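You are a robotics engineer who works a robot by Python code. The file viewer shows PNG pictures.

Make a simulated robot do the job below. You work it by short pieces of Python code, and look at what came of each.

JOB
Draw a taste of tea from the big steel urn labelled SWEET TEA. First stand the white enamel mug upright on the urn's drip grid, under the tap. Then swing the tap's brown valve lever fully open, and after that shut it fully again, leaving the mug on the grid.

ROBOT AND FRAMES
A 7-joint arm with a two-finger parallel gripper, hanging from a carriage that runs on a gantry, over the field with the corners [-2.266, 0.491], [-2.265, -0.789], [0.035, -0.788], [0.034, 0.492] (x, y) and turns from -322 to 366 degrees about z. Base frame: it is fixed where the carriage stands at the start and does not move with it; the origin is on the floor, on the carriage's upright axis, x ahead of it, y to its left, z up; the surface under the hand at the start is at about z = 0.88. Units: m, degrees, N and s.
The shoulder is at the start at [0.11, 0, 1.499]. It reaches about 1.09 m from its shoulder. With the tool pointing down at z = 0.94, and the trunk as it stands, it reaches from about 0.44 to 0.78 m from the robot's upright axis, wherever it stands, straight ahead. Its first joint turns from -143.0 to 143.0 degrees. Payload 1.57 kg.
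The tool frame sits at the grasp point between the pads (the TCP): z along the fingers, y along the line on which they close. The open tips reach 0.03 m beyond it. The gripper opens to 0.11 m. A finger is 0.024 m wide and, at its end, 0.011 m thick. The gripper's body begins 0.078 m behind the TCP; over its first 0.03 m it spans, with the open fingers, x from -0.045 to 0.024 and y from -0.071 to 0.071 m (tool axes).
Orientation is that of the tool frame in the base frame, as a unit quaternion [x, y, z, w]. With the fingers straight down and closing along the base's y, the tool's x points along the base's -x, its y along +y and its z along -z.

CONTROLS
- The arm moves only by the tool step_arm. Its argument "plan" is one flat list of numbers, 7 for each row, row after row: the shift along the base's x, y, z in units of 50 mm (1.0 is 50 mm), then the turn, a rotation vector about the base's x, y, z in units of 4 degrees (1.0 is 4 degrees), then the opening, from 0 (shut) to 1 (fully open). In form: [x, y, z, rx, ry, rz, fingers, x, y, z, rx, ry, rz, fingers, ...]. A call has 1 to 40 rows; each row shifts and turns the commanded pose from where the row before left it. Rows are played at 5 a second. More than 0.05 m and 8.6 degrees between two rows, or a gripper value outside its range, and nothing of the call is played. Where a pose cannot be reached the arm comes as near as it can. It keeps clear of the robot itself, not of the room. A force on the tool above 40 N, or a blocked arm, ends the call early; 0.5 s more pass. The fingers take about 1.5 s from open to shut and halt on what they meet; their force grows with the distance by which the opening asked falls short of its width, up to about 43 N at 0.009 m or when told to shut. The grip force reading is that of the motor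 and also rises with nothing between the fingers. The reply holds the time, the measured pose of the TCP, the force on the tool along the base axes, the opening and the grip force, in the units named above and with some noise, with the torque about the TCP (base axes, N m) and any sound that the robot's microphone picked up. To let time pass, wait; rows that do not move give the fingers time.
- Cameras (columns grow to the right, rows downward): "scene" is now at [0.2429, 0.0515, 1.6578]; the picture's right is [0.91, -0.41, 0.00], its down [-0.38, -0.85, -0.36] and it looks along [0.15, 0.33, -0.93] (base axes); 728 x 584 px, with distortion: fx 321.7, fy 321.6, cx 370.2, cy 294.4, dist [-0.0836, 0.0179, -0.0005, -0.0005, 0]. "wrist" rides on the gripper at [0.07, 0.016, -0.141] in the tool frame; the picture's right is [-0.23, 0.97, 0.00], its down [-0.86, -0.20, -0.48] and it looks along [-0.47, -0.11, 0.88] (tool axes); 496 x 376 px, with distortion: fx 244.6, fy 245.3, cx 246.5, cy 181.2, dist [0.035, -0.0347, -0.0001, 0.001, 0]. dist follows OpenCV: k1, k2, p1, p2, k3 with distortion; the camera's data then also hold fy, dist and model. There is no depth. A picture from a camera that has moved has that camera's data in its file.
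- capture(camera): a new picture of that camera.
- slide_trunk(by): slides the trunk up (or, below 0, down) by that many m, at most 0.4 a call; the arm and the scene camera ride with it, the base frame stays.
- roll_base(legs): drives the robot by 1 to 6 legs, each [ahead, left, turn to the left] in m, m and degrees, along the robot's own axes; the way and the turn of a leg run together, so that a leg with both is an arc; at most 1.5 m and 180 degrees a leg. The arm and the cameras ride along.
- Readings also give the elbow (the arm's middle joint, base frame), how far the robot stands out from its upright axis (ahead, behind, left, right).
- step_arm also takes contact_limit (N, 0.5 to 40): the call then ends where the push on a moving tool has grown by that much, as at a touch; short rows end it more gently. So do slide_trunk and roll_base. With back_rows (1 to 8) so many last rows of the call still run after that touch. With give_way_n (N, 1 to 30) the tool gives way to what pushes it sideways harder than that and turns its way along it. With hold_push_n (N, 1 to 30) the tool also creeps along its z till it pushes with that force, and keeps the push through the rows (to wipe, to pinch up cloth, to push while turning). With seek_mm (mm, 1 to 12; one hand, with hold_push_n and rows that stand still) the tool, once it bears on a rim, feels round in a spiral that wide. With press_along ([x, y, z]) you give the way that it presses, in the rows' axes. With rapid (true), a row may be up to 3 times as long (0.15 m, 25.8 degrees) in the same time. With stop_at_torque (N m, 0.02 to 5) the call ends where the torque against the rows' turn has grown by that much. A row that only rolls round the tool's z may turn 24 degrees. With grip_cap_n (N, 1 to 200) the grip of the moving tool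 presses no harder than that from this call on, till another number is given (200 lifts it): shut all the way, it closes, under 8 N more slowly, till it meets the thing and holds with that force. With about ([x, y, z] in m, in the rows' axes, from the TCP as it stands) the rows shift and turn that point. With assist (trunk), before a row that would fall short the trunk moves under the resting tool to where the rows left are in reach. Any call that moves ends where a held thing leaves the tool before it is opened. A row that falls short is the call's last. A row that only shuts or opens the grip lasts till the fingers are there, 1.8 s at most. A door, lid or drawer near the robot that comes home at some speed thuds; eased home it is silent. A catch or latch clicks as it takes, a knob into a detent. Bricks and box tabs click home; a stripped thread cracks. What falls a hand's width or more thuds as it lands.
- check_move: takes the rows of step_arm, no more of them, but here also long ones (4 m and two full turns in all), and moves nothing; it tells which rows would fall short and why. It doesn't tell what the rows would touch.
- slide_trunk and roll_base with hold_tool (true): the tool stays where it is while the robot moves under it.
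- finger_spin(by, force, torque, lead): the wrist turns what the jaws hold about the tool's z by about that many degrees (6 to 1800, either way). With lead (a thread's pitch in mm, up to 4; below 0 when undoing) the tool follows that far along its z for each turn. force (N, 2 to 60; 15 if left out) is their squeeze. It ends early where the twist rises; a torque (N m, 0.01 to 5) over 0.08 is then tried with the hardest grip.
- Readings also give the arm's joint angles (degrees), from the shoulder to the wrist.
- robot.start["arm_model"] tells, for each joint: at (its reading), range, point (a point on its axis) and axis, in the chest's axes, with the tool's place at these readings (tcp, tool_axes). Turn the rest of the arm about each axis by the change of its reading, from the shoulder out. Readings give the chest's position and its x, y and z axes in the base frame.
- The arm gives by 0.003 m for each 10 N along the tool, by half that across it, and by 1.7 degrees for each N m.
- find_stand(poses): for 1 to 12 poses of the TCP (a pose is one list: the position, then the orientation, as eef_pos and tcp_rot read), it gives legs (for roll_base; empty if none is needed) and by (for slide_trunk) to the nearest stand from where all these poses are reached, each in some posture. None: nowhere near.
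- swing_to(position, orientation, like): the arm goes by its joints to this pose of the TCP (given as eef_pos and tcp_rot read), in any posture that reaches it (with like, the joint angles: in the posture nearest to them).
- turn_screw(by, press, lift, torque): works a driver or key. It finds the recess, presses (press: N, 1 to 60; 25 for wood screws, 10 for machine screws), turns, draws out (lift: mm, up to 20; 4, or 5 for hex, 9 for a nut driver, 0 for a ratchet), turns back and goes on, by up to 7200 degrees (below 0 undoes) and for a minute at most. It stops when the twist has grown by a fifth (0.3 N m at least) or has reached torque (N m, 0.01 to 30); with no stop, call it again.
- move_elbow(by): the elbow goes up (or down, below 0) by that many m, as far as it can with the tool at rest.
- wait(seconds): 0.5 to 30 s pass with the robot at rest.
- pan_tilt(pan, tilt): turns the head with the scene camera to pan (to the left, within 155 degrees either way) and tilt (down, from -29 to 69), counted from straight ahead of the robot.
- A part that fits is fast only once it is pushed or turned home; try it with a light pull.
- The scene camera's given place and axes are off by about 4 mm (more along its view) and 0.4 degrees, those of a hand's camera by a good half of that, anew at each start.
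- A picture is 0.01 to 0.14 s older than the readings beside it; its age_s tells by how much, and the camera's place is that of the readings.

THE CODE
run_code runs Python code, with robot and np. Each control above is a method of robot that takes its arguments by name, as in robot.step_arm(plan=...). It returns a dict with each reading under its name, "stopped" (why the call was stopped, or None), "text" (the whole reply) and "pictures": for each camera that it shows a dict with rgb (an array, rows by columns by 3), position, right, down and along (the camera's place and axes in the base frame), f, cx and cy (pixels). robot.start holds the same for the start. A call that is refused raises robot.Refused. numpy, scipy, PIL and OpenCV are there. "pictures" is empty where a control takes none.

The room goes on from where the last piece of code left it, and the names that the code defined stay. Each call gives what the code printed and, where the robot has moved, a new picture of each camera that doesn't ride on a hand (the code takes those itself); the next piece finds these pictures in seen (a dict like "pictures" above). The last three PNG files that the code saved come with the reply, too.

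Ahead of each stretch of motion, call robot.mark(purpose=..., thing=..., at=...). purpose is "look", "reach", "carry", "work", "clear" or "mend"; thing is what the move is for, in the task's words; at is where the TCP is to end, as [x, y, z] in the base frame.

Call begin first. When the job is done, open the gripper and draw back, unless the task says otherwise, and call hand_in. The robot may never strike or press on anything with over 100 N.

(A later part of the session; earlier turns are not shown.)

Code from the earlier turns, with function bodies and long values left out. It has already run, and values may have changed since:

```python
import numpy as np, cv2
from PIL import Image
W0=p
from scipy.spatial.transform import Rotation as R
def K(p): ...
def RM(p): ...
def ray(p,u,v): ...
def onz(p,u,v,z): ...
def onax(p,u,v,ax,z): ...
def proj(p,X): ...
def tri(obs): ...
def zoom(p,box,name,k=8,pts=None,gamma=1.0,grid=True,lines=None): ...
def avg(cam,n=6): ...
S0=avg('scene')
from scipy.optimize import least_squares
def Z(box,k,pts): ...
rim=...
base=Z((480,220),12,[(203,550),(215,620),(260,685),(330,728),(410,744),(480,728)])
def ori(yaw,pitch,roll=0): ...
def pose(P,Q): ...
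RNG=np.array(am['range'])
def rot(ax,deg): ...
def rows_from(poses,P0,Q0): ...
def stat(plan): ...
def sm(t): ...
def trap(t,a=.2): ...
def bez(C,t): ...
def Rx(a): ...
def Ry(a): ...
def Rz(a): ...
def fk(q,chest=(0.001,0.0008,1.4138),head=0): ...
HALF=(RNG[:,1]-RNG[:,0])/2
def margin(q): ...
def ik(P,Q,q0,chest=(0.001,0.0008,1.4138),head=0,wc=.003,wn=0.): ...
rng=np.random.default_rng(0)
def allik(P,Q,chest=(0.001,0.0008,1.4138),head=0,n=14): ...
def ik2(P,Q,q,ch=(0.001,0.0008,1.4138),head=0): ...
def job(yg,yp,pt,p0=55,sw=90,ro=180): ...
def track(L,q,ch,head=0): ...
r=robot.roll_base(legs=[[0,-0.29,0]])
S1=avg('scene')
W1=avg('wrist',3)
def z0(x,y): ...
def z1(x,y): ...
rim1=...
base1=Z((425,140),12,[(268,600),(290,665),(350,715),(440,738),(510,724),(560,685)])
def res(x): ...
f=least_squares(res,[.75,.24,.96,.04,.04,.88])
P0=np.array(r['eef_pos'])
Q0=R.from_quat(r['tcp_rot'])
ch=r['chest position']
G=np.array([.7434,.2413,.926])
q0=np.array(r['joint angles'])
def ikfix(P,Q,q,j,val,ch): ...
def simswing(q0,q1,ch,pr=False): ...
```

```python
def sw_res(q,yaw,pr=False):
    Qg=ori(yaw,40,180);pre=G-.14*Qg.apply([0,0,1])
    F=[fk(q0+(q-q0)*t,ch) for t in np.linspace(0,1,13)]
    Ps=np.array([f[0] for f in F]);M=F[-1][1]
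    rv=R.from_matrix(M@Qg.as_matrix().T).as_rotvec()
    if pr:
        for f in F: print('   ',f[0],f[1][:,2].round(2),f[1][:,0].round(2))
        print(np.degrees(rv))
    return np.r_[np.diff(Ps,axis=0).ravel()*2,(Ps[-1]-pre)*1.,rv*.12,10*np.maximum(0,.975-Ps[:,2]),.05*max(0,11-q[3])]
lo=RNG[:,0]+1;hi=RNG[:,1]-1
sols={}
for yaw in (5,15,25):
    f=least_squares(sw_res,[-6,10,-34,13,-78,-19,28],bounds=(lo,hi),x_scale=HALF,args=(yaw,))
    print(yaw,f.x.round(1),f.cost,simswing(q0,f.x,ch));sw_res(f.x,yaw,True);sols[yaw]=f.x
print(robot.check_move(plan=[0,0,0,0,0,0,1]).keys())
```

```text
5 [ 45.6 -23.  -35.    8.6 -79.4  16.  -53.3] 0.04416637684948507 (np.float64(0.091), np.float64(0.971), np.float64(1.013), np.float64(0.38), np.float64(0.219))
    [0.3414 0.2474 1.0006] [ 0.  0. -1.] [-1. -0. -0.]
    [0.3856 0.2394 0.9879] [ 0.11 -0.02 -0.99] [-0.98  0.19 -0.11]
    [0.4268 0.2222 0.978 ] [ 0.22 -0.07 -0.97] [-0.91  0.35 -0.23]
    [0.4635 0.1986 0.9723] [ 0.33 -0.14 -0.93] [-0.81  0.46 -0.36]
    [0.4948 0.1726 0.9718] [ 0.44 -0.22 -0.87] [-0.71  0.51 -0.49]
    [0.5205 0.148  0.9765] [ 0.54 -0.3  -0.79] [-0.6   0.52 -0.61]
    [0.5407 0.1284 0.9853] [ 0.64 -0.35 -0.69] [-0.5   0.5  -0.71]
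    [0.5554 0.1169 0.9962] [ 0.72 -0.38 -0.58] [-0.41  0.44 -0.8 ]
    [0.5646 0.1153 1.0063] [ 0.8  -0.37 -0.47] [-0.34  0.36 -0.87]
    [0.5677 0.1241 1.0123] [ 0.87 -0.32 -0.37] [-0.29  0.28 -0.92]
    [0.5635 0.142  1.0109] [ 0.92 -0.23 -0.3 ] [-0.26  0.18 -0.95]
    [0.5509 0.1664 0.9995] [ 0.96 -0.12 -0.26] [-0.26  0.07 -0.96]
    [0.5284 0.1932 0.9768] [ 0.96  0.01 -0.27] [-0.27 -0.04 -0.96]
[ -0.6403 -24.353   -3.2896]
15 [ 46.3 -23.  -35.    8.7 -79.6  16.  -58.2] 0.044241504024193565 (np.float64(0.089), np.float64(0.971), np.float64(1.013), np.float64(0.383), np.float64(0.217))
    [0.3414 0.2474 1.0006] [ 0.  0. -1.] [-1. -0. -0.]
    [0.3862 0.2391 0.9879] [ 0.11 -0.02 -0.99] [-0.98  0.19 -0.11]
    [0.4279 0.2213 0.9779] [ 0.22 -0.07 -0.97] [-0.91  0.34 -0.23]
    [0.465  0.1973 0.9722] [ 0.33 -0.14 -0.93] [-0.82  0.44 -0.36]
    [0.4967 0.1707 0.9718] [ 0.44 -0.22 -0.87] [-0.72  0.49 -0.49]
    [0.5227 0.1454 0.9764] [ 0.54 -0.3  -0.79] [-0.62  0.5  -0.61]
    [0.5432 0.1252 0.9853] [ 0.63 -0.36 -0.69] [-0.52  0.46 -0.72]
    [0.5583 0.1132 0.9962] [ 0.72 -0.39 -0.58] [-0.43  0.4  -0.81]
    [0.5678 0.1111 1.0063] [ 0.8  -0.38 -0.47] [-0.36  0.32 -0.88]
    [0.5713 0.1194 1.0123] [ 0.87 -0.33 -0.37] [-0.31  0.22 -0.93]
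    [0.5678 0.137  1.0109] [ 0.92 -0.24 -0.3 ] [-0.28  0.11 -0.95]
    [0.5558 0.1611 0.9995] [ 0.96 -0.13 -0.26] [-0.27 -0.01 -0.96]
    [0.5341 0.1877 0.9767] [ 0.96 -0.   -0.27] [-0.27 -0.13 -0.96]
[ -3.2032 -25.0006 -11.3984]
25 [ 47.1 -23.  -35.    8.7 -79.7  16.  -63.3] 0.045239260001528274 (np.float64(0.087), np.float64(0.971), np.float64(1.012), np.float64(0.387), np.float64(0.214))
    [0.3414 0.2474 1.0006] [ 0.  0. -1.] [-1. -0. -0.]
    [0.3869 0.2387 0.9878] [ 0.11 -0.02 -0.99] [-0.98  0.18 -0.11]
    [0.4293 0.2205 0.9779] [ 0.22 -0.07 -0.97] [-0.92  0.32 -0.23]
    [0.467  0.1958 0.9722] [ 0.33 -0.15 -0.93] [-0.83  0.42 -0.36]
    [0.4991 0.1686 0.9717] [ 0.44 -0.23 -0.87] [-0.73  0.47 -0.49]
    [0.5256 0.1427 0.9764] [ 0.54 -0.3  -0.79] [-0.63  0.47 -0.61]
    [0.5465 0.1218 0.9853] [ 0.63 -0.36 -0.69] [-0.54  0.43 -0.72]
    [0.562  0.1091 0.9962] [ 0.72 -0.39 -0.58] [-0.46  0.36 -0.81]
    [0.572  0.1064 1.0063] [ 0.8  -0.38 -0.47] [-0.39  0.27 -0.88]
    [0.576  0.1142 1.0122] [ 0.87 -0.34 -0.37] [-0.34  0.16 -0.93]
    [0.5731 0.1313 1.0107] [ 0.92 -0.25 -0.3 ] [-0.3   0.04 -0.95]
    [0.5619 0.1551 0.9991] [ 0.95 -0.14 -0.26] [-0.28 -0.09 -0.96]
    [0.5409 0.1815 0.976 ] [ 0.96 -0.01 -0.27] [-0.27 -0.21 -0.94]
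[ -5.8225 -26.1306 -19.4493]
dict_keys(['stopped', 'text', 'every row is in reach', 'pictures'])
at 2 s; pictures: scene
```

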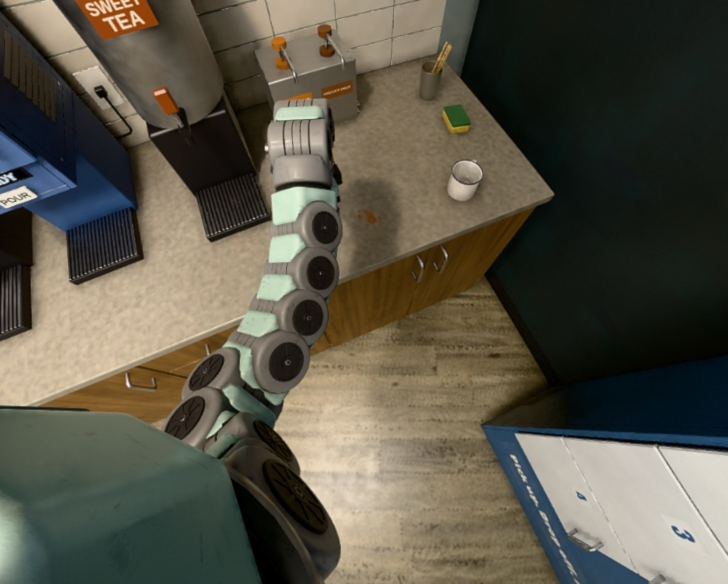

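```python
PIV=np.array([.1028,.447,1.165]);PL=np.array([.1025,.447,.9525])
def interp(L,P,Q,step=.03):
    out=[]
    for n,P1,Q1 in L:
        rv=(Q1*Q.inv()).as_rotvec();k=int(np.ceil(max(np.linalg.norm(P1-P)/step,np.linalg.norm(rv)/.12)))
        for i in range(1,k+1): out.append((n if i==k else '',P+(P1-P)*i/k,R.from_rotvec(rv*i/k)*Q))
        P,Q=P1,Q1
    return out
def job2(yg,yp,pt=40,p0=45,sw=80):
    Qg=ori(yg,pt,180);Qp=ori(yp,pt,180);dp=np.array([np.cos(np.radians(yp)),np.sin(np.radians(yp)),0])
    L=[('pre',G-.1*Qg.apply([0,0,1]),Qg),('G',G,Qg),('up',G+[0,0,.05],Qg),('mid',np.array([.42,.36,.98]),ori((yg+yp)/2,pt,180)),('pp',PL+[0.0,0,.025],Qp),('pl',PL,Qp),('out',PL-.11*Qp.apply([0,0,1]),Qp),('rise',np.array([.102,.36,1.25]),ori(90,40,180))]
    for a in np.linspace(0,sw,3): L.append(('l%d'%a,PIV+R.from_euler('x',a,degrees=True).apply([0,0,.075]),ori(90,p0-a,180)))
    return L
def follow(q,L,wc=0.0005):
    p,M,_=fk(q,ch);bad=0
    for n,P,Q in interp(L,p,R.from_matrix(M)):
        q,e=ik(P,Q,q,ch,wc=wc,wn=.001);bad=max(bad,e)
        if n: print('     ',n,q.round(),round(bad,3));bad=0
follow(sols[15],job2(15,100))
for yaw in (10,20):
  for j2 in (-5,5,12):
    lo2=lo.copy();lo2[1]=j2
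    f=least_squares(sw_res,[-6,13,-34,13,-78,-19,28],bounds=(lo2,hi),x_scale=HALF,args=(yaw,))
    p,M,_=fk(f.x,ch);print(yaw,f.x.round(1),round(f.cost,3),simswing(q0,f.x,ch),p,M[:,2],M[:,0]);sols[yaw,j2]=f.x
    if yaw==20: follow(f.x,job2(yaw,100))
```

```text
pre [  72.  -24.  -35.    2.  -13.   10. -140.] 0.008
      G [ 125.  -23.   -4.   -0.  -42.   12. -119.] 0.0
      up [ 107.  -24.  -15.   -2.  -24.   13. -135.] 0.0
      mid [  72.   -7.  -35.  -17.   38.   19. -145.] 0.0
      pp [  55.   -8.  -31.  -17.   49.   18. -172.] 0.011
      pl [  54.   -8.  -30.  -16.   47.   16. -172.] 0.013
      out [  55.   -9.  -36.  -17.   62.   21. -172.] 0.066
      rise [  46.  -23.  -36.  -17.   31.   37. -172.] 0.087
      l0 [  49.  -20.  -36.  -17.   38.   32. -172.] 0.06
      l40 [ 48.  -4. -36. -17. -42.   6. -72.] 0.102
      l80 [ 31.   2. -33. -15. -80.  20. -31.] 0.078
10 [  30.4   -5.   -35.     8.  -121.1    7.8   38.3] 0.119 (np.float64(0.171), np.float64(0.957), np.float64(1.128), np.float64(0.68), np.float64(0.146)) [0.6057 0.2449 0.9735] [ 0.7453  0.6634 -0.0674] [-0.1955  0.1207 -0.9732]
10 [   4.7    5.   -35.     8.4 -137.9   -4.2   85. ] 0.156 (np.float64(0.114), np.float64(0.95), np.float64(1.103), np.float64(0.778), np.float64(0.156)) [0.6239 0.2808 1.0184] [ 0.8017  0.5644 -0.1966] [-0.2713  0.0505 -0.9612]
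10 [   7.7   12.   -35.     6.  -147.1   -2.2  110.9] 0.232 (np.float64(0.16), np.float64(0.948), np.float64(1.145), np.float64(0.87), np.float64(0.2)) [0.6677 0.3214 1.1447] [ 0.7049  0.7093 -0.0002] [-0.1617  0.1604 -0.9737]
20 [  31.2   -5.   -35.     8.  -121.3    7.8   34.1] 0.119 (np.float64(0.169), np.float64(0.957), np.float64(1.129), np.float64(0.681), np.float64(0.139)) [0.613  0.2379 0.9735] [ 0.754   0.6534 -0.0672] [-0.1447  0.0654 -0.9873]
      pre [-15.  13. -28.  13. -64. -19.  29.] 0.0
      G [-34.  21.  -8.   4. -45. -13.  52.] 0.0
      up [-27.  20. -14.   7. -45. -17.  43.] 0.0
      mid [-45.   9. -22.  21. -33. -21. -11.] 0.0
      pp [-67.  10. -19.  20. -12. -22. -27.] 0.0
      pl [-67.  10. -18.  19. -10. -21. -27.] 0.0
      out [-74.   7. -19.  29. -15. -29. -34.] 0.0
      rise [-88.  16. -21.  32. -46. -38. -27.] 0.0
      l0 [-74.  20. -21.  23. -30. -36. -10.] 0.0
      l40 [-85.   7. -17.  31. -12. -19. -26.] 0.0
      l80 [-98.   5.   5.  20.  18.  10. -11.] 0.0
20 [   5.6    5.   -35.     8.4 -137.8   -4.2   80. ] 0.157 (np.float64(0.114), np.float64(0.95), np.float64(1.103), np.float64(0.779), np.float64(0.148)) [0.6318 0.2737 1.0181] [ 0.8086  0.5544 -0.1972] [-0.2255 -0.0176 -0.9741]
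      pre [ -5.  13. -32.  10. -73. -18.  35.] 0.0
      G [-32.  21. -10.   3. -48. -13.  54.] 0.0
      up [-23.  21. -16.   6. -48. -16.  46.] 0.0
      mid [-42.   9. -24.  21. -36. -21. -12.] 0.0
      pp [-66.  10. -19.  20. -13. -22. -27.] 0.0
      pl [-66.  10. -18.  19. -11. -21. -27.] 0.0
      out [-74.   7. -20.  29. -15. -29. -35.] 0.0
      rise [-87.  16. -21.  32. -46. -38. -27.] 0.0
      l0 [-74.  20. -21.  23. -30. -36. -10.] 0.0
      l40 [-85.   7. -17.  31. -12. -19. -26.] 0.0
      l80 [-98.   5.   5.  20.  18.  10. -11.] 0.0
20 [   9.    12.   -35.     6.  -148.3   -1.7  108.2] 0.233 (np.float64(0.16), np.float64(0.948), np.float64(1.145), np.float64(0.876), np.float64(0.2)) [0.6769 0.3133 1.1451] [ 0.7042  0.71   -0.0004] [-0.1152  0.1138 -0.9868]
      pre [-15.  13. -27.  13. -63. -19.  29.] 0.0
      G [-34.  21.  -8.   4. -45. -13.  52.] 0.0
      up [-27.  20. -14.   7. -45. -17.  43.] 0.0
      mid [-45.   9. -22.  21. -33. -21. -11.] 0.0
      pp [-67.  10. -19.  20. -12. -22. -27.] 0.0
      pl [-67.  10. -17.  19. -10. -21. -27.] 0.0
      out [-74.   7. -19.  29. -15. -29. -34.] 0.0
      rise [-88.  16. -21.  32. -46. -38. -27.] 0.0
      l0 [-74.  20. -21.  23. -30. -36. -10.] 0.0
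      l40 [-85.   7. -17.  31. -12. -19. -26.] 0.0
      l80 [-98.   5.   5.  20.  18.  10. -11.] 0.0
at 2 s; pictures: none, as the robot has not moved
```

```python
for yg in (5,15,22):
  for yp in (50,70,100):
    L=job2(yg,yp)
    pl=rows_from([(P,Q,1) for n,P,Q in L],P0,Q0)
    print(yg,yp,robot.check_move(plan=pl)['text'])
print([n for n,_,_ in L])
# two-swing optimum
def sw2(x,yaw,pr=False,n=2,back=.11):
    Qg=ori(yaw,40,180);pre=G-back*Qg.apply([0,0,1]);qs=[q0]+list(x.reshape(n,7))
    F=[fk(q0,ch)]+[fk(a+(b-a)*t,ch) for a,b in zip(qs[:-1],qs[1:]) for t in np.linspace(0,1,8)[1:]]
    Ps=np.array([f[0] for f in F]);Ms=np.array([f[1] for f in F])
    if pr:
        for f in F: print('   ',f[0],f[1][:,2].round(2),f[1][:,0].round(2),f[2][:-1,2].min().round(3))
    return np.r_[np.diff(Ps,axis=0).ravel()*2,np.diff(Ms,axis=0).ravel()*.15,(Ps[-1]-pre)*3.,(Ms[-1]-Qg.as_matrix()).ravel()*.5,10*np.maximum(0,.985-Ps[:,2])]
for yaw in (10,20):
    l=np.r_[lo,lo];l[8]=8;l[10]=10
    f=least_squares(sw2,[40,-10,-34,3,-70,10,-40,-6,13,-34,13,-78,-19,28],bounds=(l,np.r_[hi,hi]),x_scale=np.r_[HALF,HALF],args=(yaw,))
    print(yaw,f.x.round(1),f.cost);sw2(f.x,yaw,True);sols['two',yaw]=f.x
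```

```text
5 50 would fall short: row 2, 3, 8, 9, 10, 11 (row 2: joint 2 at its end (1 is at the shoulder); short by 0.023 m and 0.0 degrees; another posture of the arm reaches the last pose; with assist the robot looks for a place from which the rows are in reach)
5 70 would fall short: row 2, 3, 7, 8, 9, 10, 11 (row 2: joint 2 at its end (1 is at the shoulder); short by 0.023 m and 0.0 degrees; another posture of the arm reaches the last pose; with assist the robot looks for a place from which the rows are in reach)
5 100 would fall short: row 2, 3, 5, 6, 7, 8, 9, 10, 11 (row 2: joint 2 at its end (1 is at the shoulder); short by 0.023 m and 0.0 degrees; another posture of the arm reaches the last pose; with assist the robot looks for a place from which the rows are in reach)
15 50 would fall short: row 8, 9, 10, 11 (row 8: joint 3, 4 at its end (1 is at the shoulder); short by 0.223 m and 38.0 degrees; another posture of the arm reaches the last pose; with assist the robot looks for a place from which the rows are in reach)
15 70 would fall short: row 7, 8, 9, 10, 11 (row 7: joint 3, 4 at its end (1 is at the shoulder); short by 0.065 m and 0.0 degrees; another posture of the arm reaches the last pose; with assist the robot looks for a place from which the rows are in reach)
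15 100 would fall short: row 5, 6, 7, 8, 9, 10, 11 (row 5: joint 3, 4 at its end (1 is at the shoulder); short by 0.318 m and 41.0 degrees; another posture of the arm reaches the last pose; with assist the robot looks for a place from which the rows are in reach)
22 50 would fall short: row 8, 9, 10, 11 (row 8: joint 3, 4 at its end (1 is at the shoulder); short by 0.222 m and 38.0 degrees; another posture of the arm reaches the last pose; with assist the robot looks for a place from which the rows are in reach)
22 70 would fall short: row 7, 8, 9, 10, 11 (row 7: joint 3, 4 at its end (1 is at the shoulder); short by 0.065 m and 0.0 degrees; another posture of the arm reaches the last pose; with assist the robot looks for a place from which the rows are in reach)
22 100 would fall short: row 4, 5, 6, 7, 8, 9, 10, 11 (row 4: joint 3, 4 at its end (1 is at the shoulder); short by 0.012 m and 1.0 degrees; another posture of the arm reaches the last pose; with assist the robot looks for a place from which the rows are in reach)
['pre', 'G', 'up', 'mid', 'pp', 'pl', 'out', 'rise', 'l0', 'l40', 'l80']
10 [ 61.9  -9.8 -35.  -16.    6.4  38.  -99.4  -5.7   8.  -35.   15.6 -62.8
 -14.7  13.7] 0.0917283013157238
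    [0.3414 0.2474 1.0006] [ 0.  0. -1.] [-1. -0. -0.] 1.174
    [0.3638 0.2338 0.9897] [ 0.12 -0.05 -0.99] [-0.99  0.03 -0.12] 1.161
    [0.386  0.2211 0.9836] [ 0.23 -0.09 -0.97] [-0.97  0.05 -0.24] 1.151
    [0.4076 0.2097 0.9822] [ 0.34 -0.13 -0.93] [-0.93  0.06 -0.35] 1.143
    [0.4278 0.2    0.9852] [ 0.45 -0.16 -0.88] [-0.88  0.07 -0.47] 1.137
    [0.4462 0.1922 0.9922] [ 0.56 -0.17 -0.81] [-0.82  0.07 -0.57] 1.133
    [0.4623 0.1864 1.0027] [ 0.65 -0.18 -0.73] [-0.74  0.06 -0.67] 1.13
    [0.4755 0.1825 1.0164] [ 0.74 -0.19 -0.65] [-0.65  0.06 -0.76] 1.128
    [0.5193 0.2046 0.9968] [ 0.9  -0.05 -0.43] [-0.42  0.18 -0.89] 1.072
    [0.5502 0.2361 0.9974] [ 0.97  0.16 -0.2 ] [-0.24  0.24 -0.94] 1.033
    [0.5628 0.2742 0.9988] [ 0.91  0.42 -0.06] [-0.18  0.24 -0.95] 1.01
    [0.569  0.3019 0.9891] [ 0.78  0.63 -0.08] [-0.21  0.14 -0.97] 1.003
    [0.5881 0.303  0.9775] [ 0.68  0.7  -0.22] [-0.29 -0.02 -0.96] 1.015
    [0.6258 0.2725 0.9871] [ 0.67  0.62 -0.39] [-0.4  -0.13 -0.9 ] 1.055
    [0.6636 0.2158 1.0307] [ 0.73  0.44 -0.52] [-0.55 -0.08 -0.83] 1.121
20 [  61.6   -9.6  -35.   -16.     5.2   38.  -102.4   -2.7    8.   -35.
   15.1  -58.3  -14.3    4.5] 0.07403349242418628
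    [0.3414 0.2474 1.0006] [ 0.  0. -1.] [-1. -0. -0.] 1.174
    [0.3644 0.2333 0.9894] [ 0.12 -0.05 -0.99] [-0.99  0.02 -0.12] 1.161
    [0.3872 0.2201 0.9834] [ 0.24 -0.09 -0.97] [-0.97  0.03 -0.24] 1.151
    [0.4093 0.2084 0.9822] [ 0.35 -0.13 -0.93] [-0.93  0.04 -0.36] 1.143
    [0.43   0.1985 0.9858] [ 0.46 -0.16 -0.87] [-0.88  0.04 -0.48] 1.136
    [0.4487 0.1905 0.9935] [ 0.57 -0.18 -0.8 ] [-0.81  0.03 -0.58] 1.132
    [0.4649 0.1847 1.005 ] [ 0.67 -0.19 -0.72] [-0.73  0.02 -0.68] 1.13
    [0.478  0.1809 1.0198] [ 0.75 -0.19 -0.63] [-0.64  0.01 -0.77] 1.129
    [0.5217 0.2026 0.9987] [ 0.9  -0.06 -0.42] [-0.41  0.11 -0.9 ] 1.072
    [0.554  0.2322 0.9964] [ 0.97  0.15 -0.21] [-0.23  0.17 -0.96] 1.032
    [0.5702 0.267  0.996 ] [ 0.91  0.4  -0.07] [-0.15  0.16 -0.97] 1.009
    [0.5802 0.2924 0.9872] [ 0.79  0.61 -0.08] [-0.16  0.08 -0.98] 1.002
    [0.6004 0.2937 0.9775] [ 0.69  0.69 -0.21] [-0.23 -0.07 -0.97] 1.014
    [0.636  0.2661 0.9865] [ 0.67  0.63 -0.38] [-0.35 -0.19 -0.92] 1.053
    [0.6721 0.2145 1.0268] [ 0.71  0.47 -0.52] [-0.5  -0.17 -0.85] 1.117
at 2 s; pictures: scene
```

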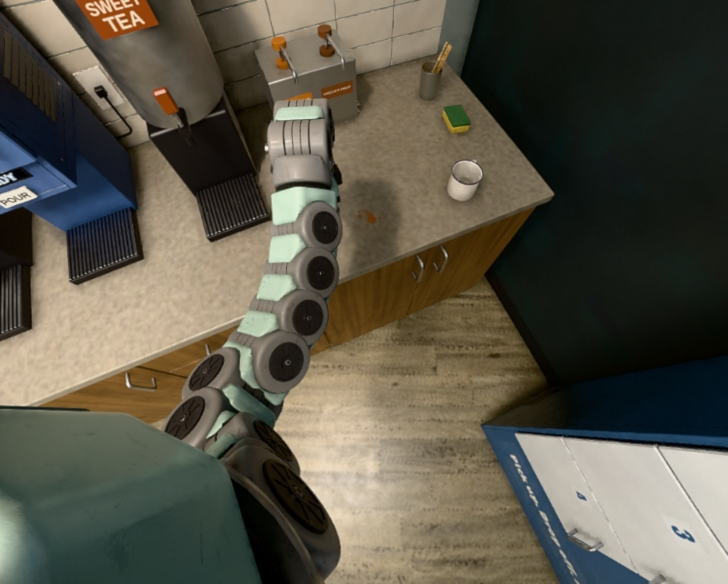

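```python
def manifold(P,Q,q):
    q,e=ik2(P,Q,q,ch);out=[]
    for j1 in np.arange(q[0],-60,-8):
        q,e=ikfix(P,Q,q,0,j1,ch);out.append((q,e,fk(q,ch)[2][8]))
    return out
for yaw,pt,back,up in ((22,40,.085,0),(22,40,.06,0),(22,48,.085,0),(22,40,.0,.05)):
    Qg=ori(yaw,pt,180);P=G-back*Qg.apply([0,0,1])+[0,0,up]
    print(yaw,pt,back,up)
    for q,e,el in manifold(P,Qg,np.array([89,-15,-28,-10,9,18,-142.])): print('   ',q.round(),round(e,4),el.round(3))
```

```text
22 40 0.085 0
    [  89.  -13.  -30.  -11.   14.   19. -143.] 0.0 [ 0.346 -0.025  1.148]
    [  81.  -14.  -33.   -8.   17.   17. -146.] 0.0 [ 0.334 -0.013  1.162]
    [  73.  -20.  -36.   -0.   12.   11. -158.] 0.0005 [0.311 0.024 1.202]
    [  66.  -16.  -36.   -1.    4.   11. -139.] 0.0326 [0.287 0.019 1.172]
    [  59.  -13.  -36.   -1.   -5.   10. -119.] 0.0639 [0.267 0.007 1.141]
    [ 51.  -8. -36.  -1.  -8.   9. -98.] 0.0881 [ 0.264 -0.024  1.105]
    [ 41.  -0. -36.  -0.   5.   7. -85.] 0.098 [ 0.295 -0.069  1.085]
    [  31.    7.  -36.    1.   54.    6. -108.] 0.0895 [ 0.347 -0.096  1.105]
    [  22.   13.  -36.    1.   98.    9. -132.] 0.0666 [ 0.383 -0.091  1.146]
    [  15.   17.  -36.    1.  107.   13. -129.] 0.0351 [ 0.389 -0.067  1.176]
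    [   9.   16.  -36.    3.  104.   17. -129.] 0.0 [ 0.367 -0.039  1.182]
    [   1.   14.  -33.    8.  108.   17. -141.] 0.0 [ 0.345 -0.024  1.161]
    [  -7.   13.  -30.   11.  114.   18. -148.] 0.0 [ 0.335 -0.014  1.148]
    [ -15.   13.  -25.   13.  122.   19. -153.] 0.0 [ 0.329 -0.007  1.137]
    [ -23.   14.  -20.   15.  129.   20. -155.] 0.0 [ 0.327 -0.004  1.125]
    [ -31.   14.  -15.   16.  138.   21. -156.] 0.0 [ 0.329 -0.003  1.115]
    [ -39.   14.   -9.   17.  146.   22. -155.] 0.0 [ 0.334 -0.006  1.107]
    [ -47.   14.   -2.   18.  155.   22. -153.] 0.0 [ 0.341 -0.012  1.103]
    [ -55.   14.    5.   18.  164.   23. -150.] 0.0 [ 0.348 -0.019  1.104]
22 40 0.06 0
    [  94.  -16.  -25.   -9.    7.   17. -147.] 0.0 [ 0.351 -0.005  1.146]
    [  86.  -18.  -29.   -5.    9.   14. -151.] 0.0 [0.339 0.012 1.168]
    [  78.  -20.  -33.    0.    9.   10. -157.] 0.0091 [0.323 0.027 1.194]
    [  70.  -18.  -36.   -0.   16.   10. -155.] 0.0246 [0.307 0.012 1.18 ]
    [  64.  -14.  -36.   -1.    5.    9. -133.] 0.0515 [0.285 0.004 1.15 ]
    [  56.  -10.  -36.   -1.   -3.    9. -111.] 0.0782 [ 0.273 -0.017  1.118]
    [ 47.  -3. -36.  -0.   0.   7. -92.] 0.0949 [ 0.286 -0.057  1.089]
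    [ 36.   5. -36.   0.  33.   5. -98.] 0.0936 [ 0.332 -0.096  1.092]
    [  27.   11.  -36.    1.   83.    7. -126.] 0.0756 [ 0.373 -0.102  1.125]
    [  20.   15.  -36.    1.  100.   11. -128.] 0.0482 [ 0.391 -0.085  1.158]
    [  13.   19.  -36.   -0.  104.   14. -119.] 0.0192 [ 0.394 -0.061  1.188]
    [   6.   21.  -33.   -1.  110.   15. -115.] 0.0048 [ 0.402 -0.041  1.201]
    [ -2.  28. -31.  -7. 113.  13. -92.] 0.0 [ 0.42  -0.018  1.252]
    [-10.  31. -28. -10. 109.  10. -78.] 0.0 [0.42  0.006 1.279]
    [-18.  33. -24. -13. 100.   9. -65.] 0.0 [0.418 0.025 1.295]
    [-26.  34. -19. -15.  88.   8. -53.] 0.0 [0.417 0.041 1.305]
    [-34.  34. -12. -17.  75.   8. -44.] 0.0 [0.417 0.051 1.312]
    [-42.  34.  -6. -17.  68.   8. -43.] 0.0029 [0.418 0.058 1.313]
    [-50.  34.   1. -17.  61.   8. -42.] 0.004 [0.418 0.061 1.313]
    [-58.  34.   9. -17.  52.   7. -40.] 0.001 [0.414 0.059 1.313]
22 48 0.085 0
    [  96.  -17.  -26.  -10.   12.   21. -154.] 0.0 [0.363 0.002 1.178]
    [  88.  -19.  -30.   -6.   13.   18. -158.] 0.0 [0.351 0.017 1.199]
    [  80.  -23.  -34.   -0.    9.   14. -165.] 0.007 [0.333 0.036 1.234]
    [  73.  -21.  -36.   -1.   11.   13. -158.] 0.0265 [0.311 0.03  1.215]
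    [  66.  -18.  -36.   -1.    1.   13. -141.] 0.0606 [0.282 0.031 1.188]
    [  59.  -14.  -36.   -1.   -5.   12. -123.] 0.0937 [0.261 0.018 1.152]
    [  50.   -8.  -36.   -1.   -7.   10. -101.] 0.1197 [ 0.26  -0.019  1.108]
    [ 38.   4. -36.   0.  32.   4. -99.] 0.1264 [ 0.33  -0.097  1.09 ]
    [  28.   15.  -36.    1.  138.    9. -163.] 0.104 [ 0.419 -0.126  1.162]
    [  20.   19.  -36.    1.  136.   13. -149.] 0.0708 [ 0.427 -0.101  1.199]
    [  14.   21.  -36.    1.  129.   16. -136.] 0.0344 [ 0.418 -0.07   1.219]
    [   7.   23.  -35.   -0.  128.   18. -125.] 0.0074 [ 0.413 -0.043  1.238]
    [  -0.   20.  -31.    5.  126.   20. -138.] 0.0 [ 0.393 -0.024  1.205]
    [  -8.   17.  -28.    9.  128.   21. -147.] 0.0 [ 0.376 -0.011  1.183]
    [ -16.   17.  -23.   11.  133.   22. -153.] 0.0 [ 0.368 -0.002  1.169]
    [ -24.   17.  -18.   13.  139.   23. -156.] 0.0 [0.364 0.004 1.158]
    [ -32.   16.  -13.   15.  146.   24. -157.] 0.0 [0.365 0.006 1.148]
    [ -40.   16.   -6.   16.  154.   25. -157.] 0.0 [0.367 0.005 1.142]
    [ -48.   16.    0.   16.  163.   25. -155.] 0.0 [0.371 0.002 1.14 ]
    [ -56.   17.    5.   15.  164.   25. -151.] 0.0124 [0.365 0.01  1.142]
22 40 0.0 0.05
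    [ 109.  -20.  -16.   -6.   -7.   14. -151.] 0.0 [0.384 0.026 1.174]
    [ 101.  -24.  -21.   -0.   -9.   10. -152.] 0.001 [0.378 0.046 1.212]
    [  93.  -24.  -26.    1.   -3.    9. -157.] 0.0146 [0.362 0.041 1.213]
    [  86.  -22.  -30.    0.    5.    8. -160.] 0.0298 [0.345 0.032 1.206]
    [  78.  -20.  -34.    0.   13.    8. -162.] 0.0458 [0.328 0.02  1.196]
    [  71.  -17.  -36.   -0.   14.    8. -153.] 0.0628 [0.31  0.009 1.178]
    [  64.  -14.  -36.   -1.    1.    8. -128.] 0.088 [ 0.289 -0.001  1.147]
    [  56.   -9.  -36.   -1.   -8.    7. -102.] 0.1127 [ 0.281 -0.03   1.11 ]
    [ 45.   0. -36.  -0.  -0.   5. -80.] 0.124 [ 0.316 -0.089  1.085]
    [  34.    9.  -36.    0.   73.    4. -122.] 0.112 [ 0.375 -0.122  1.113]
    [  26.   15.  -36.    0.  103.    7. -134.] 0.0874 [ 0.404 -0.113  1.152]
    [  19.   18.  -36.    0.  108.   11. -127.] 0.0611 [ 0.412 -0.09   1.183]
    [  12.   21.  -34.   -1.  111.   12. -119.] 0.0438 [ 0.418 -0.068  1.203]
    [   5.   23.  -31.   -1.  116.   13. -118.] 0.0291 [ 0.425 -0.049  1.21 ]
    [  -3.   24.  -27.   -1.  120.   13. -117.] 0.0152 [ 0.429 -0.029  1.216]
    [ -11.   25.  -23.   -1.  123.   13. -117.] 0.0026 [ 0.432 -0.009  1.22 ]
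    [-19.  29. -19.  -7. 117.  10. -98.] 0.0 [0.442 0.014 1.265]
    [-27.  31. -14. -10. 109.   8. -87.] 0.0 [0.442 0.031 1.283]
    [-35.  32.  -9. -12. 100.   7. -79.] 0.0 [0.44  0.043 1.293]
    [-43.  32.  -3. -12.  93.   7. -74.] 0.0 [0.437 0.051 1.297]
    [-51.  32.   3. -12.  89.   6. -75.] 0.0 [0.431 0.056 1.296]
    [-59.  32.   9. -11.  94.   5. -83.] 0.0 [0.423 0.058 1.29 ]
at 2 s; pictures: none, as the robot has not moved
```

```python
def follow2(q,L,ch,head=0,pr=False):
    q,e=ik2(L[0][1],L[0][2],q,ch,head);worst=e;mm=margin(q)
    if pr: print('     ',L[0][0],q.round(),round(e,3))
    for n,P,Q in interp(L[1:],L[0][1],L[0][2]):
        q,e=ik(P,Q,q,ch,head,wc=.0007,wn=.001);worst=max(worst,e);mm=min(mm,margin(q))
        if pr and n: print('     ',n,q.round(),round(e,3))
    return worst,mm,q
def lev(p0,frac,ro,sw=90):
    return [('l%d'%a,PIV+R.from_euler('x',a,degrees=True).apply([0,0,.075]),ori(90,p0-a*frac,ro)) for a in np.linspace(0,sw,5)]
for ro,qs in ((0,np.array([80,-12,-10,-12,0,20,-10.])),(180,np.array([54,-8,-30,-16,0,16,-150.]))):
  for p0,frac in ((50,1),(30,.5),(20,0),(0,0)):
    print('roll',ro,p0,frac)
    for dz in (-.2,-.1,0,.1,.2):
        o=[]
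        for y in (-.29,-.35,-.4,-.45,-.5,-.55):
            w_,m,q=follow2(qs,lev(p0,frac,ro),(0,y,1.4138+dz));o.append('%3s'%(round(m) if w_<.001 else 'X'))
        print('   ',dz,' '.join(o))
```

```text
roll 0 50 1
    -0.2   X   X   X   X   X   X
    -0.1   X   X   X   X   X   X
    0   X   X   X   X   X   X
    0.1   X   X   X   X   X   X
    0.2   X   X   X   X   X   X
roll 0 30 0.5
    -0.2   X   X   X   X   X   X
    -0.1   X   X   X   X   X   X
    0   X   X   X   X   X   X
    0.1   X   X   0   1   X   X
    0.2   X   X  11   X   X   X
roll 0 20 0
    -0.2   X   X   X   X   X   X
    -0.1   X   X   X   X   X   X
    0   X   X   X   2   X   X
    0.1   X   X   0   8   X   X
    0.2   X   0  15   8   X   X
roll 0 0 0
    -0.2   X   X   X   X   X   X
    -0.1   X   X   X   0   X   X
    0   X   X   X  11   X   X
    0.1   X   X   0  11   X   X
    0.2   X   0  17   X   X   X
roll 180 50 1
    -0.2   X   X   X   X   X   X
    -0.1   X   X   X   X   X   X
    0   X   X   X   X   X   X
    0.1   X   X   X   X   X   X
    0.2   X   X   X   X   X   X
roll 180 30 0.5
    -0.2   X   X   X   X   X   X
    -0.1   X   X   X   X   X   X
    0   X   X   X   X   X   X
    0.1   X   X   X   X   X   X
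    0.2   X   0   X   X   X   X
roll 180 20 0
    -0.2   X   X   X   X   X   X
    -0.1   X   X   X   X   X   X
    0   X   X   X   X   X   X
    0.1   X   X   X   0   X   X
    0.2   X   0   X   2   X   X
roll 180 0 0
    -0.2   X   X   X   X   X   X
    -0.1   X   X   X   X   X   X
    0   X   X   X   X   X   X
    0.1   X   X   1  15   X   X
    0.2   X  12  11   X   X   X
at 2 s; pictures: none, as the robot has not moved
```

```python
from scipy.optimize import minimize
CAM=np.array([.07,.016,-.141])
TP=np.array([[0,.06,.03],[0,-.06,.03],[0,0,0]])
def ev(x,yaw=25,pr=False):
    a,b=x[:7],x[7:];Qg=ori(yaw,40,180);pre=G-.09*Qg.apply([0,0,1])
    F=[fk(a+(b-a)*t,ch) for t in np.linspace(0,1,13)]
    Ps=np.array([P0]+[f[0] for f in F]+[pre]);Ms=np.array([Q0.as_matrix()]+[f[1] for f in F]+[Qg.as_matrix()])
    ln=np.sqrt((np.diff(Ps,axis=0)**2).sum(1)+1e-6).sum();rt=np.sqrt((np.diff(Ms,axis=0)**2).sum((1,2))/2+1e-6).sum()
    cz=np.array([(f[0]+f[1]@CAM)[2] for f in F]);tp=np.array([f[0]+TP@f[1].T for f in F]).reshape(-1,3)
    dm=np.linalg.norm(tp[:,:2]-G[:2],axis=1)
    low=min(Ps[1,2],Ps[-2,2])
    pen=np.r_[np.maximum(0,.975-cz),np.maximum(0,.945-tp[:,2]),np.maximum(0,.115-dm),np.maximum(0,low-.03-Ps[1:-1,2])]
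    if pr:
        for f in F[::2]: print('   ',f[0],f[1][:,2].round(2),f[1][:,0].round(2),f[2][:-1,2].min().round(3))
        print('  len',ln,'rot',np.degrees(rt),'cam',cz.min(),'tip',tp[:,2].min(),'mug',dm.min())
    return ln+.12*rt+300*(pen**2).sum()
best=[]
for trial in range(6):
    l=np.r_[lo,lo];h=np.r_[hi,hi];l[8]=5;l[10]=8;h[1]=0;h[3]=0
    x0=np.clip(np.array([61.6,-9.6,-35,-16,5.2,38,-102.4,-2.7,8,-35,15.1,-58.3,-14.3,4.5])+(rng.normal(size=14)*np.r_[HALF,HALF]*.2 if trial else 0),l,h)
    sc=np.r_[HALF,HALF]
    f=minimize(lambda u:ev(u*sc),x0/sc,bounds=list(zip(l/sc,h/sc)),method='SLSQP',options=dict(maxiter=120))
    best.append((f.fun,f.x*sc))
best.sort(key=lambda a:a[0])
for c,x in best[:4]: print(c,x.round(1));ev(x,pr=True)
```

```text
0.7023512629647869 [  42.7   -0.   -35.     0.  -120.1    6.5   83.3   21.4    5.   -34.2
    8.  -163.    11.7  142.6]
    [0.5858 0.3016 0.9959] [ 0.54  0.84 -0.05] [-0.7   0.42 -0.57] 1.005
    [0.5874 0.2981 0.995 ] [ 0.52  0.86 -0.05] [-0.71  0.39 -0.58] 1.004
    [0.5884 0.2959 0.9949] [ 0.48  0.87 -0.06] [-0.72  0.36 -0.59] 1.006
    [0.5894 0.2945 0.9951] [ 0.45  0.89 -0.08] [-0.73  0.31 -0.6 ] 1.01
    [0.5912 0.2934 0.9957] [ 0.42  0.9  -0.12] [-0.75  0.27 -0.61] 1.016
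    [0.5945 0.2919 0.9968] [ 0.39  0.91 -0.16] [-0.76  0.22 -0.61] 1.025
    [0.6    0.2896 0.9991] [ 0.38  0.9  -0.21] [-0.78  0.19 -0.6 ] 1.035
  len 0.3908469706228358 rot 148.56158665574227 cam 0.974402437476096 tip 0.944854261335779 mug 0.11434214183316611
0.7063712475268357 [ -8.9  -0.  -35.   -0.   -1.1  29.3 -13.2 -18.2   5.  -35.    8.   26.
  20.9 -35. ]
    [0.3508 0.2504 1.0051] [0.98 0.2  0.  ] [-0.16  0.82 -0.55] 1.004
    [0.3798 0.2463 1.0005] [ 0.98  0.18 -0.02] [-0.15  0.79 -0.59] 1.004
    [0.4078 0.2429 1.    ] [ 0.99  0.16 -0.04] [-0.15  0.76 -0.63] 1.007
    [0.4346 0.2407 1.0038] [ 0.99  0.15 -0.06] [-0.15  0.74 -0.65] 1.014
    [0.4599 0.24   1.0117] [ 0.99  0.14 -0.08] [-0.16  0.73 -0.66] 1.025
    [0.4834 0.2411 1.0238] [ 0.99  0.14 -0.09] [-0.17  0.73 -0.66] 1.04
    [0.5049 0.244  1.0404] [ 0.98  0.15 -0.1 ] [-0.18  0.73 -0.65] 1.058
  len 0.36745847485181804 rot 161.40190458576393 cam 0.973647967810629 tip 0.9515003548752824 mug 0.21019987906909213
0.713303961235326 [  56.7    0.   -35.     0.  -162.3   17.1  115.5   34.3    5.   -35.
    8.  -163.    21.   135.9]
    [0.5458 0.2693 1.0118] [0.15 0.99 0.01] [-0.78  0.12 -0.62] 1.01
    [0.5509 0.2608 1.0011] [ 0.14  0.99 -0.03] [-0.79  0.09 -0.61] 1.007
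    [0.5574 0.2531 0.9953] [ 0.13  0.99 -0.07] [-0.79  0.07 -0.61] 1.007
    [0.5649 0.2464 0.9946] [ 0.13  0.99 -0.1 ] [-0.79  0.04 -0.61] 1.012
    [0.5729 0.2413 0.9988] [ 0.12  0.98 -0.13] [-0.79  0.02 -0.61] 1.021
    [0.5811 0.238  1.0079] [ 0.12  0.98 -0.15] [-0.78  0.   -0.62] 1.034
    [0.5888 0.2366 1.0217] [ 0.12  0.98 -0.16] [-0.78 -0.01 -0.63] 1.05
  len 0.38850780387067135 rot 154.94675846056074 cam 0.9745553564362847 tip 0.9444509118591723 mug 0.11458919448727313
0.716249973275784 [ 25.4   0.  -35.    0.  -30.5  10.5   0.1   8.4   5.  -35.    8.  -46.9
  -1.8  27.6]
    [0.5461 0.3138 0.9979] [ 0.79  0.61 -0.04] [-0.52  0.63 -0.58] 1.005
    [0.5513 0.318  0.9958] [ 0.75  0.66 -0.06] [-0.55  0.58 -0.6 ] 1.005
    [0.558  0.3205 0.9944] [ 0.72  0.69 -0.08] [-0.58  0.53 -0.62] 1.008
    [0.5663 0.3211 0.994 ] [ 0.69  0.71 -0.11] [-0.6   0.49 -0.63] 1.013
    [0.5763 0.3197 0.9954] [ 0.67  0.72 -0.15] [-0.62  0.45 -0.65] 1.021
    [0.5879 0.3163 0.9991] [ 0.66  0.72 -0.19] [-0.63  0.41 -0.65] 1.032
    [0.6011 0.3109 1.0055] [ 0.66  0.71 -0.23] [-0.65  0.39 -0.66] 1.045
  len 0.40946921383726786 rot 146.1981740136767 cam 0.9741560803198569 tip 0.9448149438523209 mug 0.11436088337230597
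at 2 s; pictures: none, as the robot has not moved
```

```python
def ev2(x,yaw=25,pr=False):
    qs=[q0]+list(x.reshape(-1,7));Qg=ori(yaw,40,180);pre=G-.09*Qg.apply([0,0,1])
    F=[fk(q0,ch)]+[fk(a+(b-a)*t,ch) for a,b in zip(qs[:-1],qs[1:]) for t in np.linspace(0,1,9)[1:]]
    Ps=np.array([f[0] for f in F]+[pre]);Ms=np.array([f[1] for f in F]+[Qg.as_matrix()])
    ln=np.sqrt((np.diff(Ps,axis=0)**2).sum(1)+1e-6).sum();rt=np.sqrt((np.diff(Ms,axis=0)**2).sum((1,2))/2+1e-6).sum()
    cz=np.array([(f[0]+f[1]@CAM)[2] for f in F]);tp=np.array([f[0]+TP@f[1].T for f in F]).reshape(-1,3)
    dm=np.linalg.norm(tp[:,:2]-G[:2],axis=1)
    sink=np.concatenate([min(Ps[8*i,2],Ps[8*i+8,2])-.03-Ps[8*i:8*i+8,2] for i in range(len(qs)-1)])
    pen=np.r_[np.maximum(0,.975-cz),np.maximum(0,.945-tp[:,2]),np.maximum(0,.125-dm),np.maximum(0,sink)]
    if pr:
        for f in F[::2]: print('   ',f[0],f[1][:,2].round(2),f[1][:,0].round(2),f[2][:-1,2].min().round(3))
        print('  len',ln,'rot',np.degrees(rt),'cam',cz.min(),'tip',tp[:,2].min(),'mug',dm.min())
    return ln+.12*rt+300*(pen**2).sum()
best2=[]
for trial in range(8):
    l=np.r_[lo,lo];h=np.r_[hi,hi];l[8]=6;l[10]=10
    x0=np.clip(best[trial][1] if trial<6 else np.array([61.6,-9.6,-35,-16,5.2,38,-102.4,-2.7,8,-35,15.1,-58.3,-14.3,4.5])+rng.normal(size=14)*np.r_[HALF,HALF]*.1,l,h)
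    f=minimize(lambda u:ev2(u*sc),x0/sc,bounds=list(zip(l/sc,h/sc)),method='SLSQP',options=dict(maxiter=120))
    best2.append((f.fun,f.x*sc))
best2.sort(key=lambda a:a[0])
last=0
for c,x in best2:
    if c-last>.003: print(c,x.round(1));ev2(x,pr=True)
    last=c
```

```text
0.8512769405583627 [ 58.9  -8.8 -35.  -16.    9.4  30.6 -75.2   1.1   6.  -35.   10.  -60.4
  -3.9  48. ]
    [0.3414 0.2474 1.0006] [ 0.  0. -1.] [-1. -0. -0.] 1.174
    [0.3797 0.2497 0.985 ] [ 0.23  0.01 -0.97] [-0.97  0.13 -0.23] 1.153
    [0.4128 0.2576 0.9844] [ 0.45  0.04 -0.89] [-0.88  0.23 -0.43] 1.139
    [0.4356 0.2724 0.9963] [ 0.63  0.11 -0.77] [-0.76  0.31 -0.58] 1.129
    [0.4437 0.2937 1.017 ] [ 0.76  0.21 -0.61] [-0.64  0.39 -0.66] 1.123
    [0.4907 0.3026 0.9945] [ 0.89  0.34 -0.3 ] [-0.45  0.61 -0.65] 1.046
    [0.51   0.3288 0.9969] [ 0.81  0.59 -0.07] [-0.5   0.61 -0.62] 1.008
    [0.5321 0.3448 0.9945] [ 0.65  0.75 -0.1 ] [-0.63  0.46 -0.63] 1.012
    [0.598  0.3192 1.0285] [ 0.68  0.69 -0.25] [-0.67  0.43 -0.61] 1.072
  len 0.47614726224291765 rot 176.9418222624778 cam 0.9714862320568034 tip 0.9435628514237638 mug 0.1241436433691889
0.8755353555428014 [ 51.7 -10.9 -35.  -13.1   7.7  30.6 -79.8  -1.4   6.  -35.   10.  -65.5
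  -2.3  45.7]
    [0.3414 0.2474 1.0006] [ 0.  0. -1.] [-1. -0. -0.] 1.174
    [0.3654 0.2542 0.9828] [ 0.2   0.   -0.98] [-0.97  0.11 -0.2 ] 1.152
    [0.3877 0.2651 0.9786] [ 0.4   0.02 -0.92] [-0.9   0.2  -0.39] 1.137
    [0.4038 0.2819 0.9872] [ 0.58  0.08 -0.81] [-0.79  0.27 -0.55] 1.127
    [0.4093 0.305  1.0066] [ 0.73  0.17 -0.67] [-0.68  0.33 -0.66] 1.122
    [0.4669 0.3051 0.9924] [ 0.9   0.3  -0.31] [-0.43  0.57 -0.71] 1.046
    [0.4896 0.3333 1.0072] [ 0.82  0.56 -0.03] [-0.43  0.59 -0.69] 1.013
    [0.5104 0.3562 1.0128] [ 0.65  0.76 -0.04] [-0.55  0.43 -0.72] 1.019
    [0.578  0.3401 1.0526] [ 0.67  0.72 -0.17] [-0.59  0.38 -0.71] 1.082
  len 0.506278563616777 rot 175.63667069874683 cam 0.9728374294647196 tip 0.9449368700307897 mug 0.14618585617470728
1.239667192519297 [  72.3  -13.5  -35.   -10.6   -6.1   33.  -171.    23.8    6.   -35.
   10.   -51.3   -0.8  -95.3]
    [0.3414 0.2474 1.0006] [ 0.  0. -1.] [-1. -0. -0.] 1.174
    [0.4242 0.2135 0.9854] [ 0.2  -0.07 -0.98] [-0.97 -0.15 -0.19] 1.154
    [0.5019 0.1698 0.9868] [ 0.39 -0.17 -0.9 ] [-0.89 -0.33 -0.32] 1.143
    [0.5706 0.1218 1.005 ] [ 0.56 -0.28 -0.78] [-0.76 -0.54 -0.36] 1.14
    [0.6272 0.0751 1.0385] [ 0.7  -0.38 -0.61] [-0.63 -0.73 -0.27] 1.143
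    [0.6719 0.068  1.0089] [ 0.92 -0.28 -0.27] [-0.37 -0.84 -0.41] 1.055
    [0.7124 0.0846 1.0096] [ 1.    0.03 -0.02] [ 0.02 -0.93 -0.37] 1.013
    [0.7521 0.0998 1.0238] [0.95 0.31 0.01] [ 0.3  -0.92 -0.23] 1.022
    [0.8018 0.0868 1.0759] [ 0.92  0.39 -0.09] [ 0.38 -0.92 -0.12] 1.092
  len 0.762951663182653 rot 225.02937038910474 cam 0.971983232552773 tip 0.9429725598405596 mug 0.1234939398976326
1.3505240597266832 [  39.8  -10.5  -35.     1.   -70.5   13.9 -120.9  -16.5    6.   -35.
   10.    39.2   21.4 -160.3]
    [0.3414 0.2474 1.0006] [ 0.  0. -1.] [-1. -0. -0.] 1.174
    [0.4714 0.2084 0.9675] [ 0.46 -0.11 -0.88] [-0.88  0.06 -0.47] 1.12
    [0.5691 0.1789 1.0166] [ 0.85 -0.17 -0.5 ] [-0.53 -0.21 -0.83] 1.103
    [0.5942 0.2175 1.0894] [ 1.    0.03 -0.04] [-0.01 -0.62 -0.79] 1.097
    [0.5521 0.302  1.0904] [0.89 0.43 0.15] [ 0.45 -0.84 -0.3 ] 1.056
    [0.5551 0.2369 1.0222] [0.95 0.3  0.05] [ 0.3  -0.92 -0.25] 1.011
    [0.5725 0.1781 1.0034] [ 0.99  0.13 -0.  ] [ 0.13 -0.97 -0.22] 1.004
    [0.5833 0.1529 1.0149] [ 1.   -0.   -0.07] [-0.02 -0.96 -0.27] 1.027
    [0.5674 0.1804 1.035 ] [ 0.98 -0.03 -0.22] [-0.11 -0.92 -0.38] 1.073
  len 0.8053017991727935 rot 246.326944055917 cam 0.9727171755624223 tip 0.9366412781816327 mug 0.12385678528690823
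1.3640694439231351 [  37.6  -10.8  -35.     2.8  -76.7   10.5 -117.1  -16.9    6.   -35.
   10.    34.3   20.5 -158. ]
    [0.3414 0.2474 1.0006] [ 0.  0. -1.] [-1. -0. -0.] 1.174
    [0.4794 0.2093 0.9667] [ 0.48 -0.11 -0.87] [-0.87  0.07 -0.49] 1.117
    [0.5767 0.185  1.0188] [ 0.88 -0.14 -0.46] [-0.48 -0.21 -0.85] 1.098
    [0.5906 0.2372 1.0772] [ 0.99  0.13 -0.03] [ 0.06 -0.64 -0.76] 1.083
    [0.5396 0.315  1.0344] [0.85 0.53 0.02] [ 0.52 -0.83 -0.22] 1.031
    [0.5481 0.253  1.0037] [0.92 0.39 0.01] [ 0.39 -0.9  -0.19] 1.002
    [0.5694 0.1996 1.0104] [0.97 0.23 0.02] [ 0.23 -0.95 -0.2 ] 1.006
    [0.5817 0.1754 1.0354] [ 1.    0.08 -0.01] [ 0.07 -0.96 -0.27] 1.038
    [0.5666 0.1968 1.0588] [ 0.99  0.02 -0.14] [-0.03 -0.92 -0.39] 1.084
  len 0.8007891025301148 rot 254.86664140426498 cam 0.9724088877926852 tip 0.9372914597955813 mug 0.12382901853351287
at 2 s; pictures: none, as the robot has not moved
```

```python
def ev3(x,qs0,yaw=22,pr=False):
    qs=[qs0]+list(x.reshape(-1,7));Qg=ori(yaw,38,180);pre=G-.13*Qg.apply([0,0,1])
    F=[fk(qs0,ch,HD)]+[fk(a+(b-a)*t,ch,HD) for a,b in zip(qs[:-1],qs[1:]) for t in np.linspace(0,1,9)[1:]]
    Ps=np.array([f[0] for f in F]+[pre]);Ms=np.array([f[1] for f in F]+[Qg.as_matrix()])
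    ln=np.sqrt((np.diff(Ps,axis=0)**2).sum(1)+1e-6).sum();rt=np.sqrt((np.diff(Ms,axis=0)**2).sum((1,2))/2+1e-6).sum()
    cz=np.array([(f[0]+f[1]@CAM)[2] for f in F]);tp=np.array([f[0]+TP@f[1].T for f in F]).reshape(-1,3)
    dm=np.linalg.norm(tp[:,:2]-G[:2],axis=1)
    sink=np.concatenate([min(Ps[8*i,2],Ps[8*i+8,2])-.03-Ps[8*i:8*i+8,2] for i in range(len(qs)-1)])
    pen=np.r_[np.maximum(0,.978-cz),np.maximum(0,.945-tp[:,2]),np.maximum(0,.135-dm),np.maximum(0,sink)]
    if pr:
        for f in F[::2]: print('   ',f[0],f[1][:,2].round(2),f[1][:,0].round(2),f[2][:-1,2].min().round(3))
        print('  len',ln,'rot',np.degrees(rt),'cam',cz.min(),'tip',tp[:,2].min(),'mug',dm.min())
    return ln+.1*rt+300*(pen**2).sum()
def state(r):
    global ch,HD
    ch=np.array(r['chest position']);a=r['chest axes'][0];HD=np.degrees(np.arctan2(a[1],a[0]))
    return np.array(r['eef_pos']),R.from_quat(r['tcp_rot']),np.array(r['joint angles'])
P0,Q0,q0=state(r)
f=minimize(lambda u:ev3(u*sc,q0),best2[0][1]/sc,bounds=list(zip(l/sc,h/sc)),method='SLSQP',options=dict(maxiter=200))
X=f.x*sc;print(X.round(1));ev3(X,q0,pr=True)
pA,MA,_=fk(X[:7],ch,HD)
if np.linalg.norm(pA-[.44,.27,1.01])<.07:
    robot.mark(purpose='reach',thing='white enamel mug',at=[float(a) for a in G])
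    r=robot.swing_to(position=pA.tolist(),orientation=R.from_matrix(MA).as_quat().tolist(),like=X[:7].tolist());print(r['text'])
    W2=avg('wrist',3);Image.fromarray(W2['rgb']).resize((992,752),Image.LANCZOS).save('w.png')
```

```text
[ 58.7  -8.8 -35.  -16.    9.2  30.8 -74.1   1.    6.  -35.   10.  -60.6
  -3.7  51.2]
    [0.3372 0.25   1.0006] [ 0.  0. -1.] [-1.   -0.01 -0.  ] 1.174
    [0.3753 0.2522 0.985 ] [ 0.23  0.01 -0.97] [-0.97  0.12 -0.23] 1.153
    [0.4082 0.26   0.9844] [ 0.45  0.04 -0.89] [-0.87  0.23 -0.43] 1.139
    [0.4308 0.2747 0.9964] [ 0.63  0.11 -0.77] [-0.75  0.32 -0.57] 1.129
    [0.4387 0.2958 1.0173] [ 0.76  0.21 -0.61] [-0.64  0.4  -0.66] 1.123
    [0.4859 0.3052 0.9954] [ 0.89  0.34 -0.29] [-0.45  0.63 -0.63] 1.046
    [0.5052 0.3322 0.9987] [ 0.81  0.59 -0.06] [-0.5   0.63 -0.59] 1.009
    [0.5269 0.3492 0.9971] [ 0.65  0.76 -0.09] [-0.64  0.48 -0.6 ] 1.013
    [0.5927 0.3251 1.0315] [ 0.67  0.7  -0.24] [-0.68  0.46 -0.57] 1.073
  len 0.47021434215809566 rot 179.82710039030917 cam 0.9751312242094273 tip 0.943666651235288 mug 0.13421219970582932
t: 3.9
eef_pos: [0.439, 0.2952, 1.0171]
tcp_rot: [0.142, 0.887, 0.182, 0.399]
force: [0.6, -0.3, -0.7]
wrist_torque: [0.0, -0.01, 0.0]
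width: 0.1099
grip_force: 0.1
joint angles: [55.4, -8.6, -36.7, -14.9, 11.9, 30.3, -73.8]
elbow: [0.2114, 0.0236, 1.1625]
trunk travel left (down, up): [-0.352, 0.243]
robot x, y, heading: [-0.0037, -0.2906, 0.1]
stands out: [0.48, 0.14, 0.65, 0.106]
chest position: [0.001, -0.2885, 1.4137]
chest axes: [[1.0, 0.0077, 0.0], [-0.0077, 1.0, 0.0], [0.0, 0.0, 1.0]]
head pan, tilt: [66.1, 68.8]
at 4 s; pictures: scene, w.png
```

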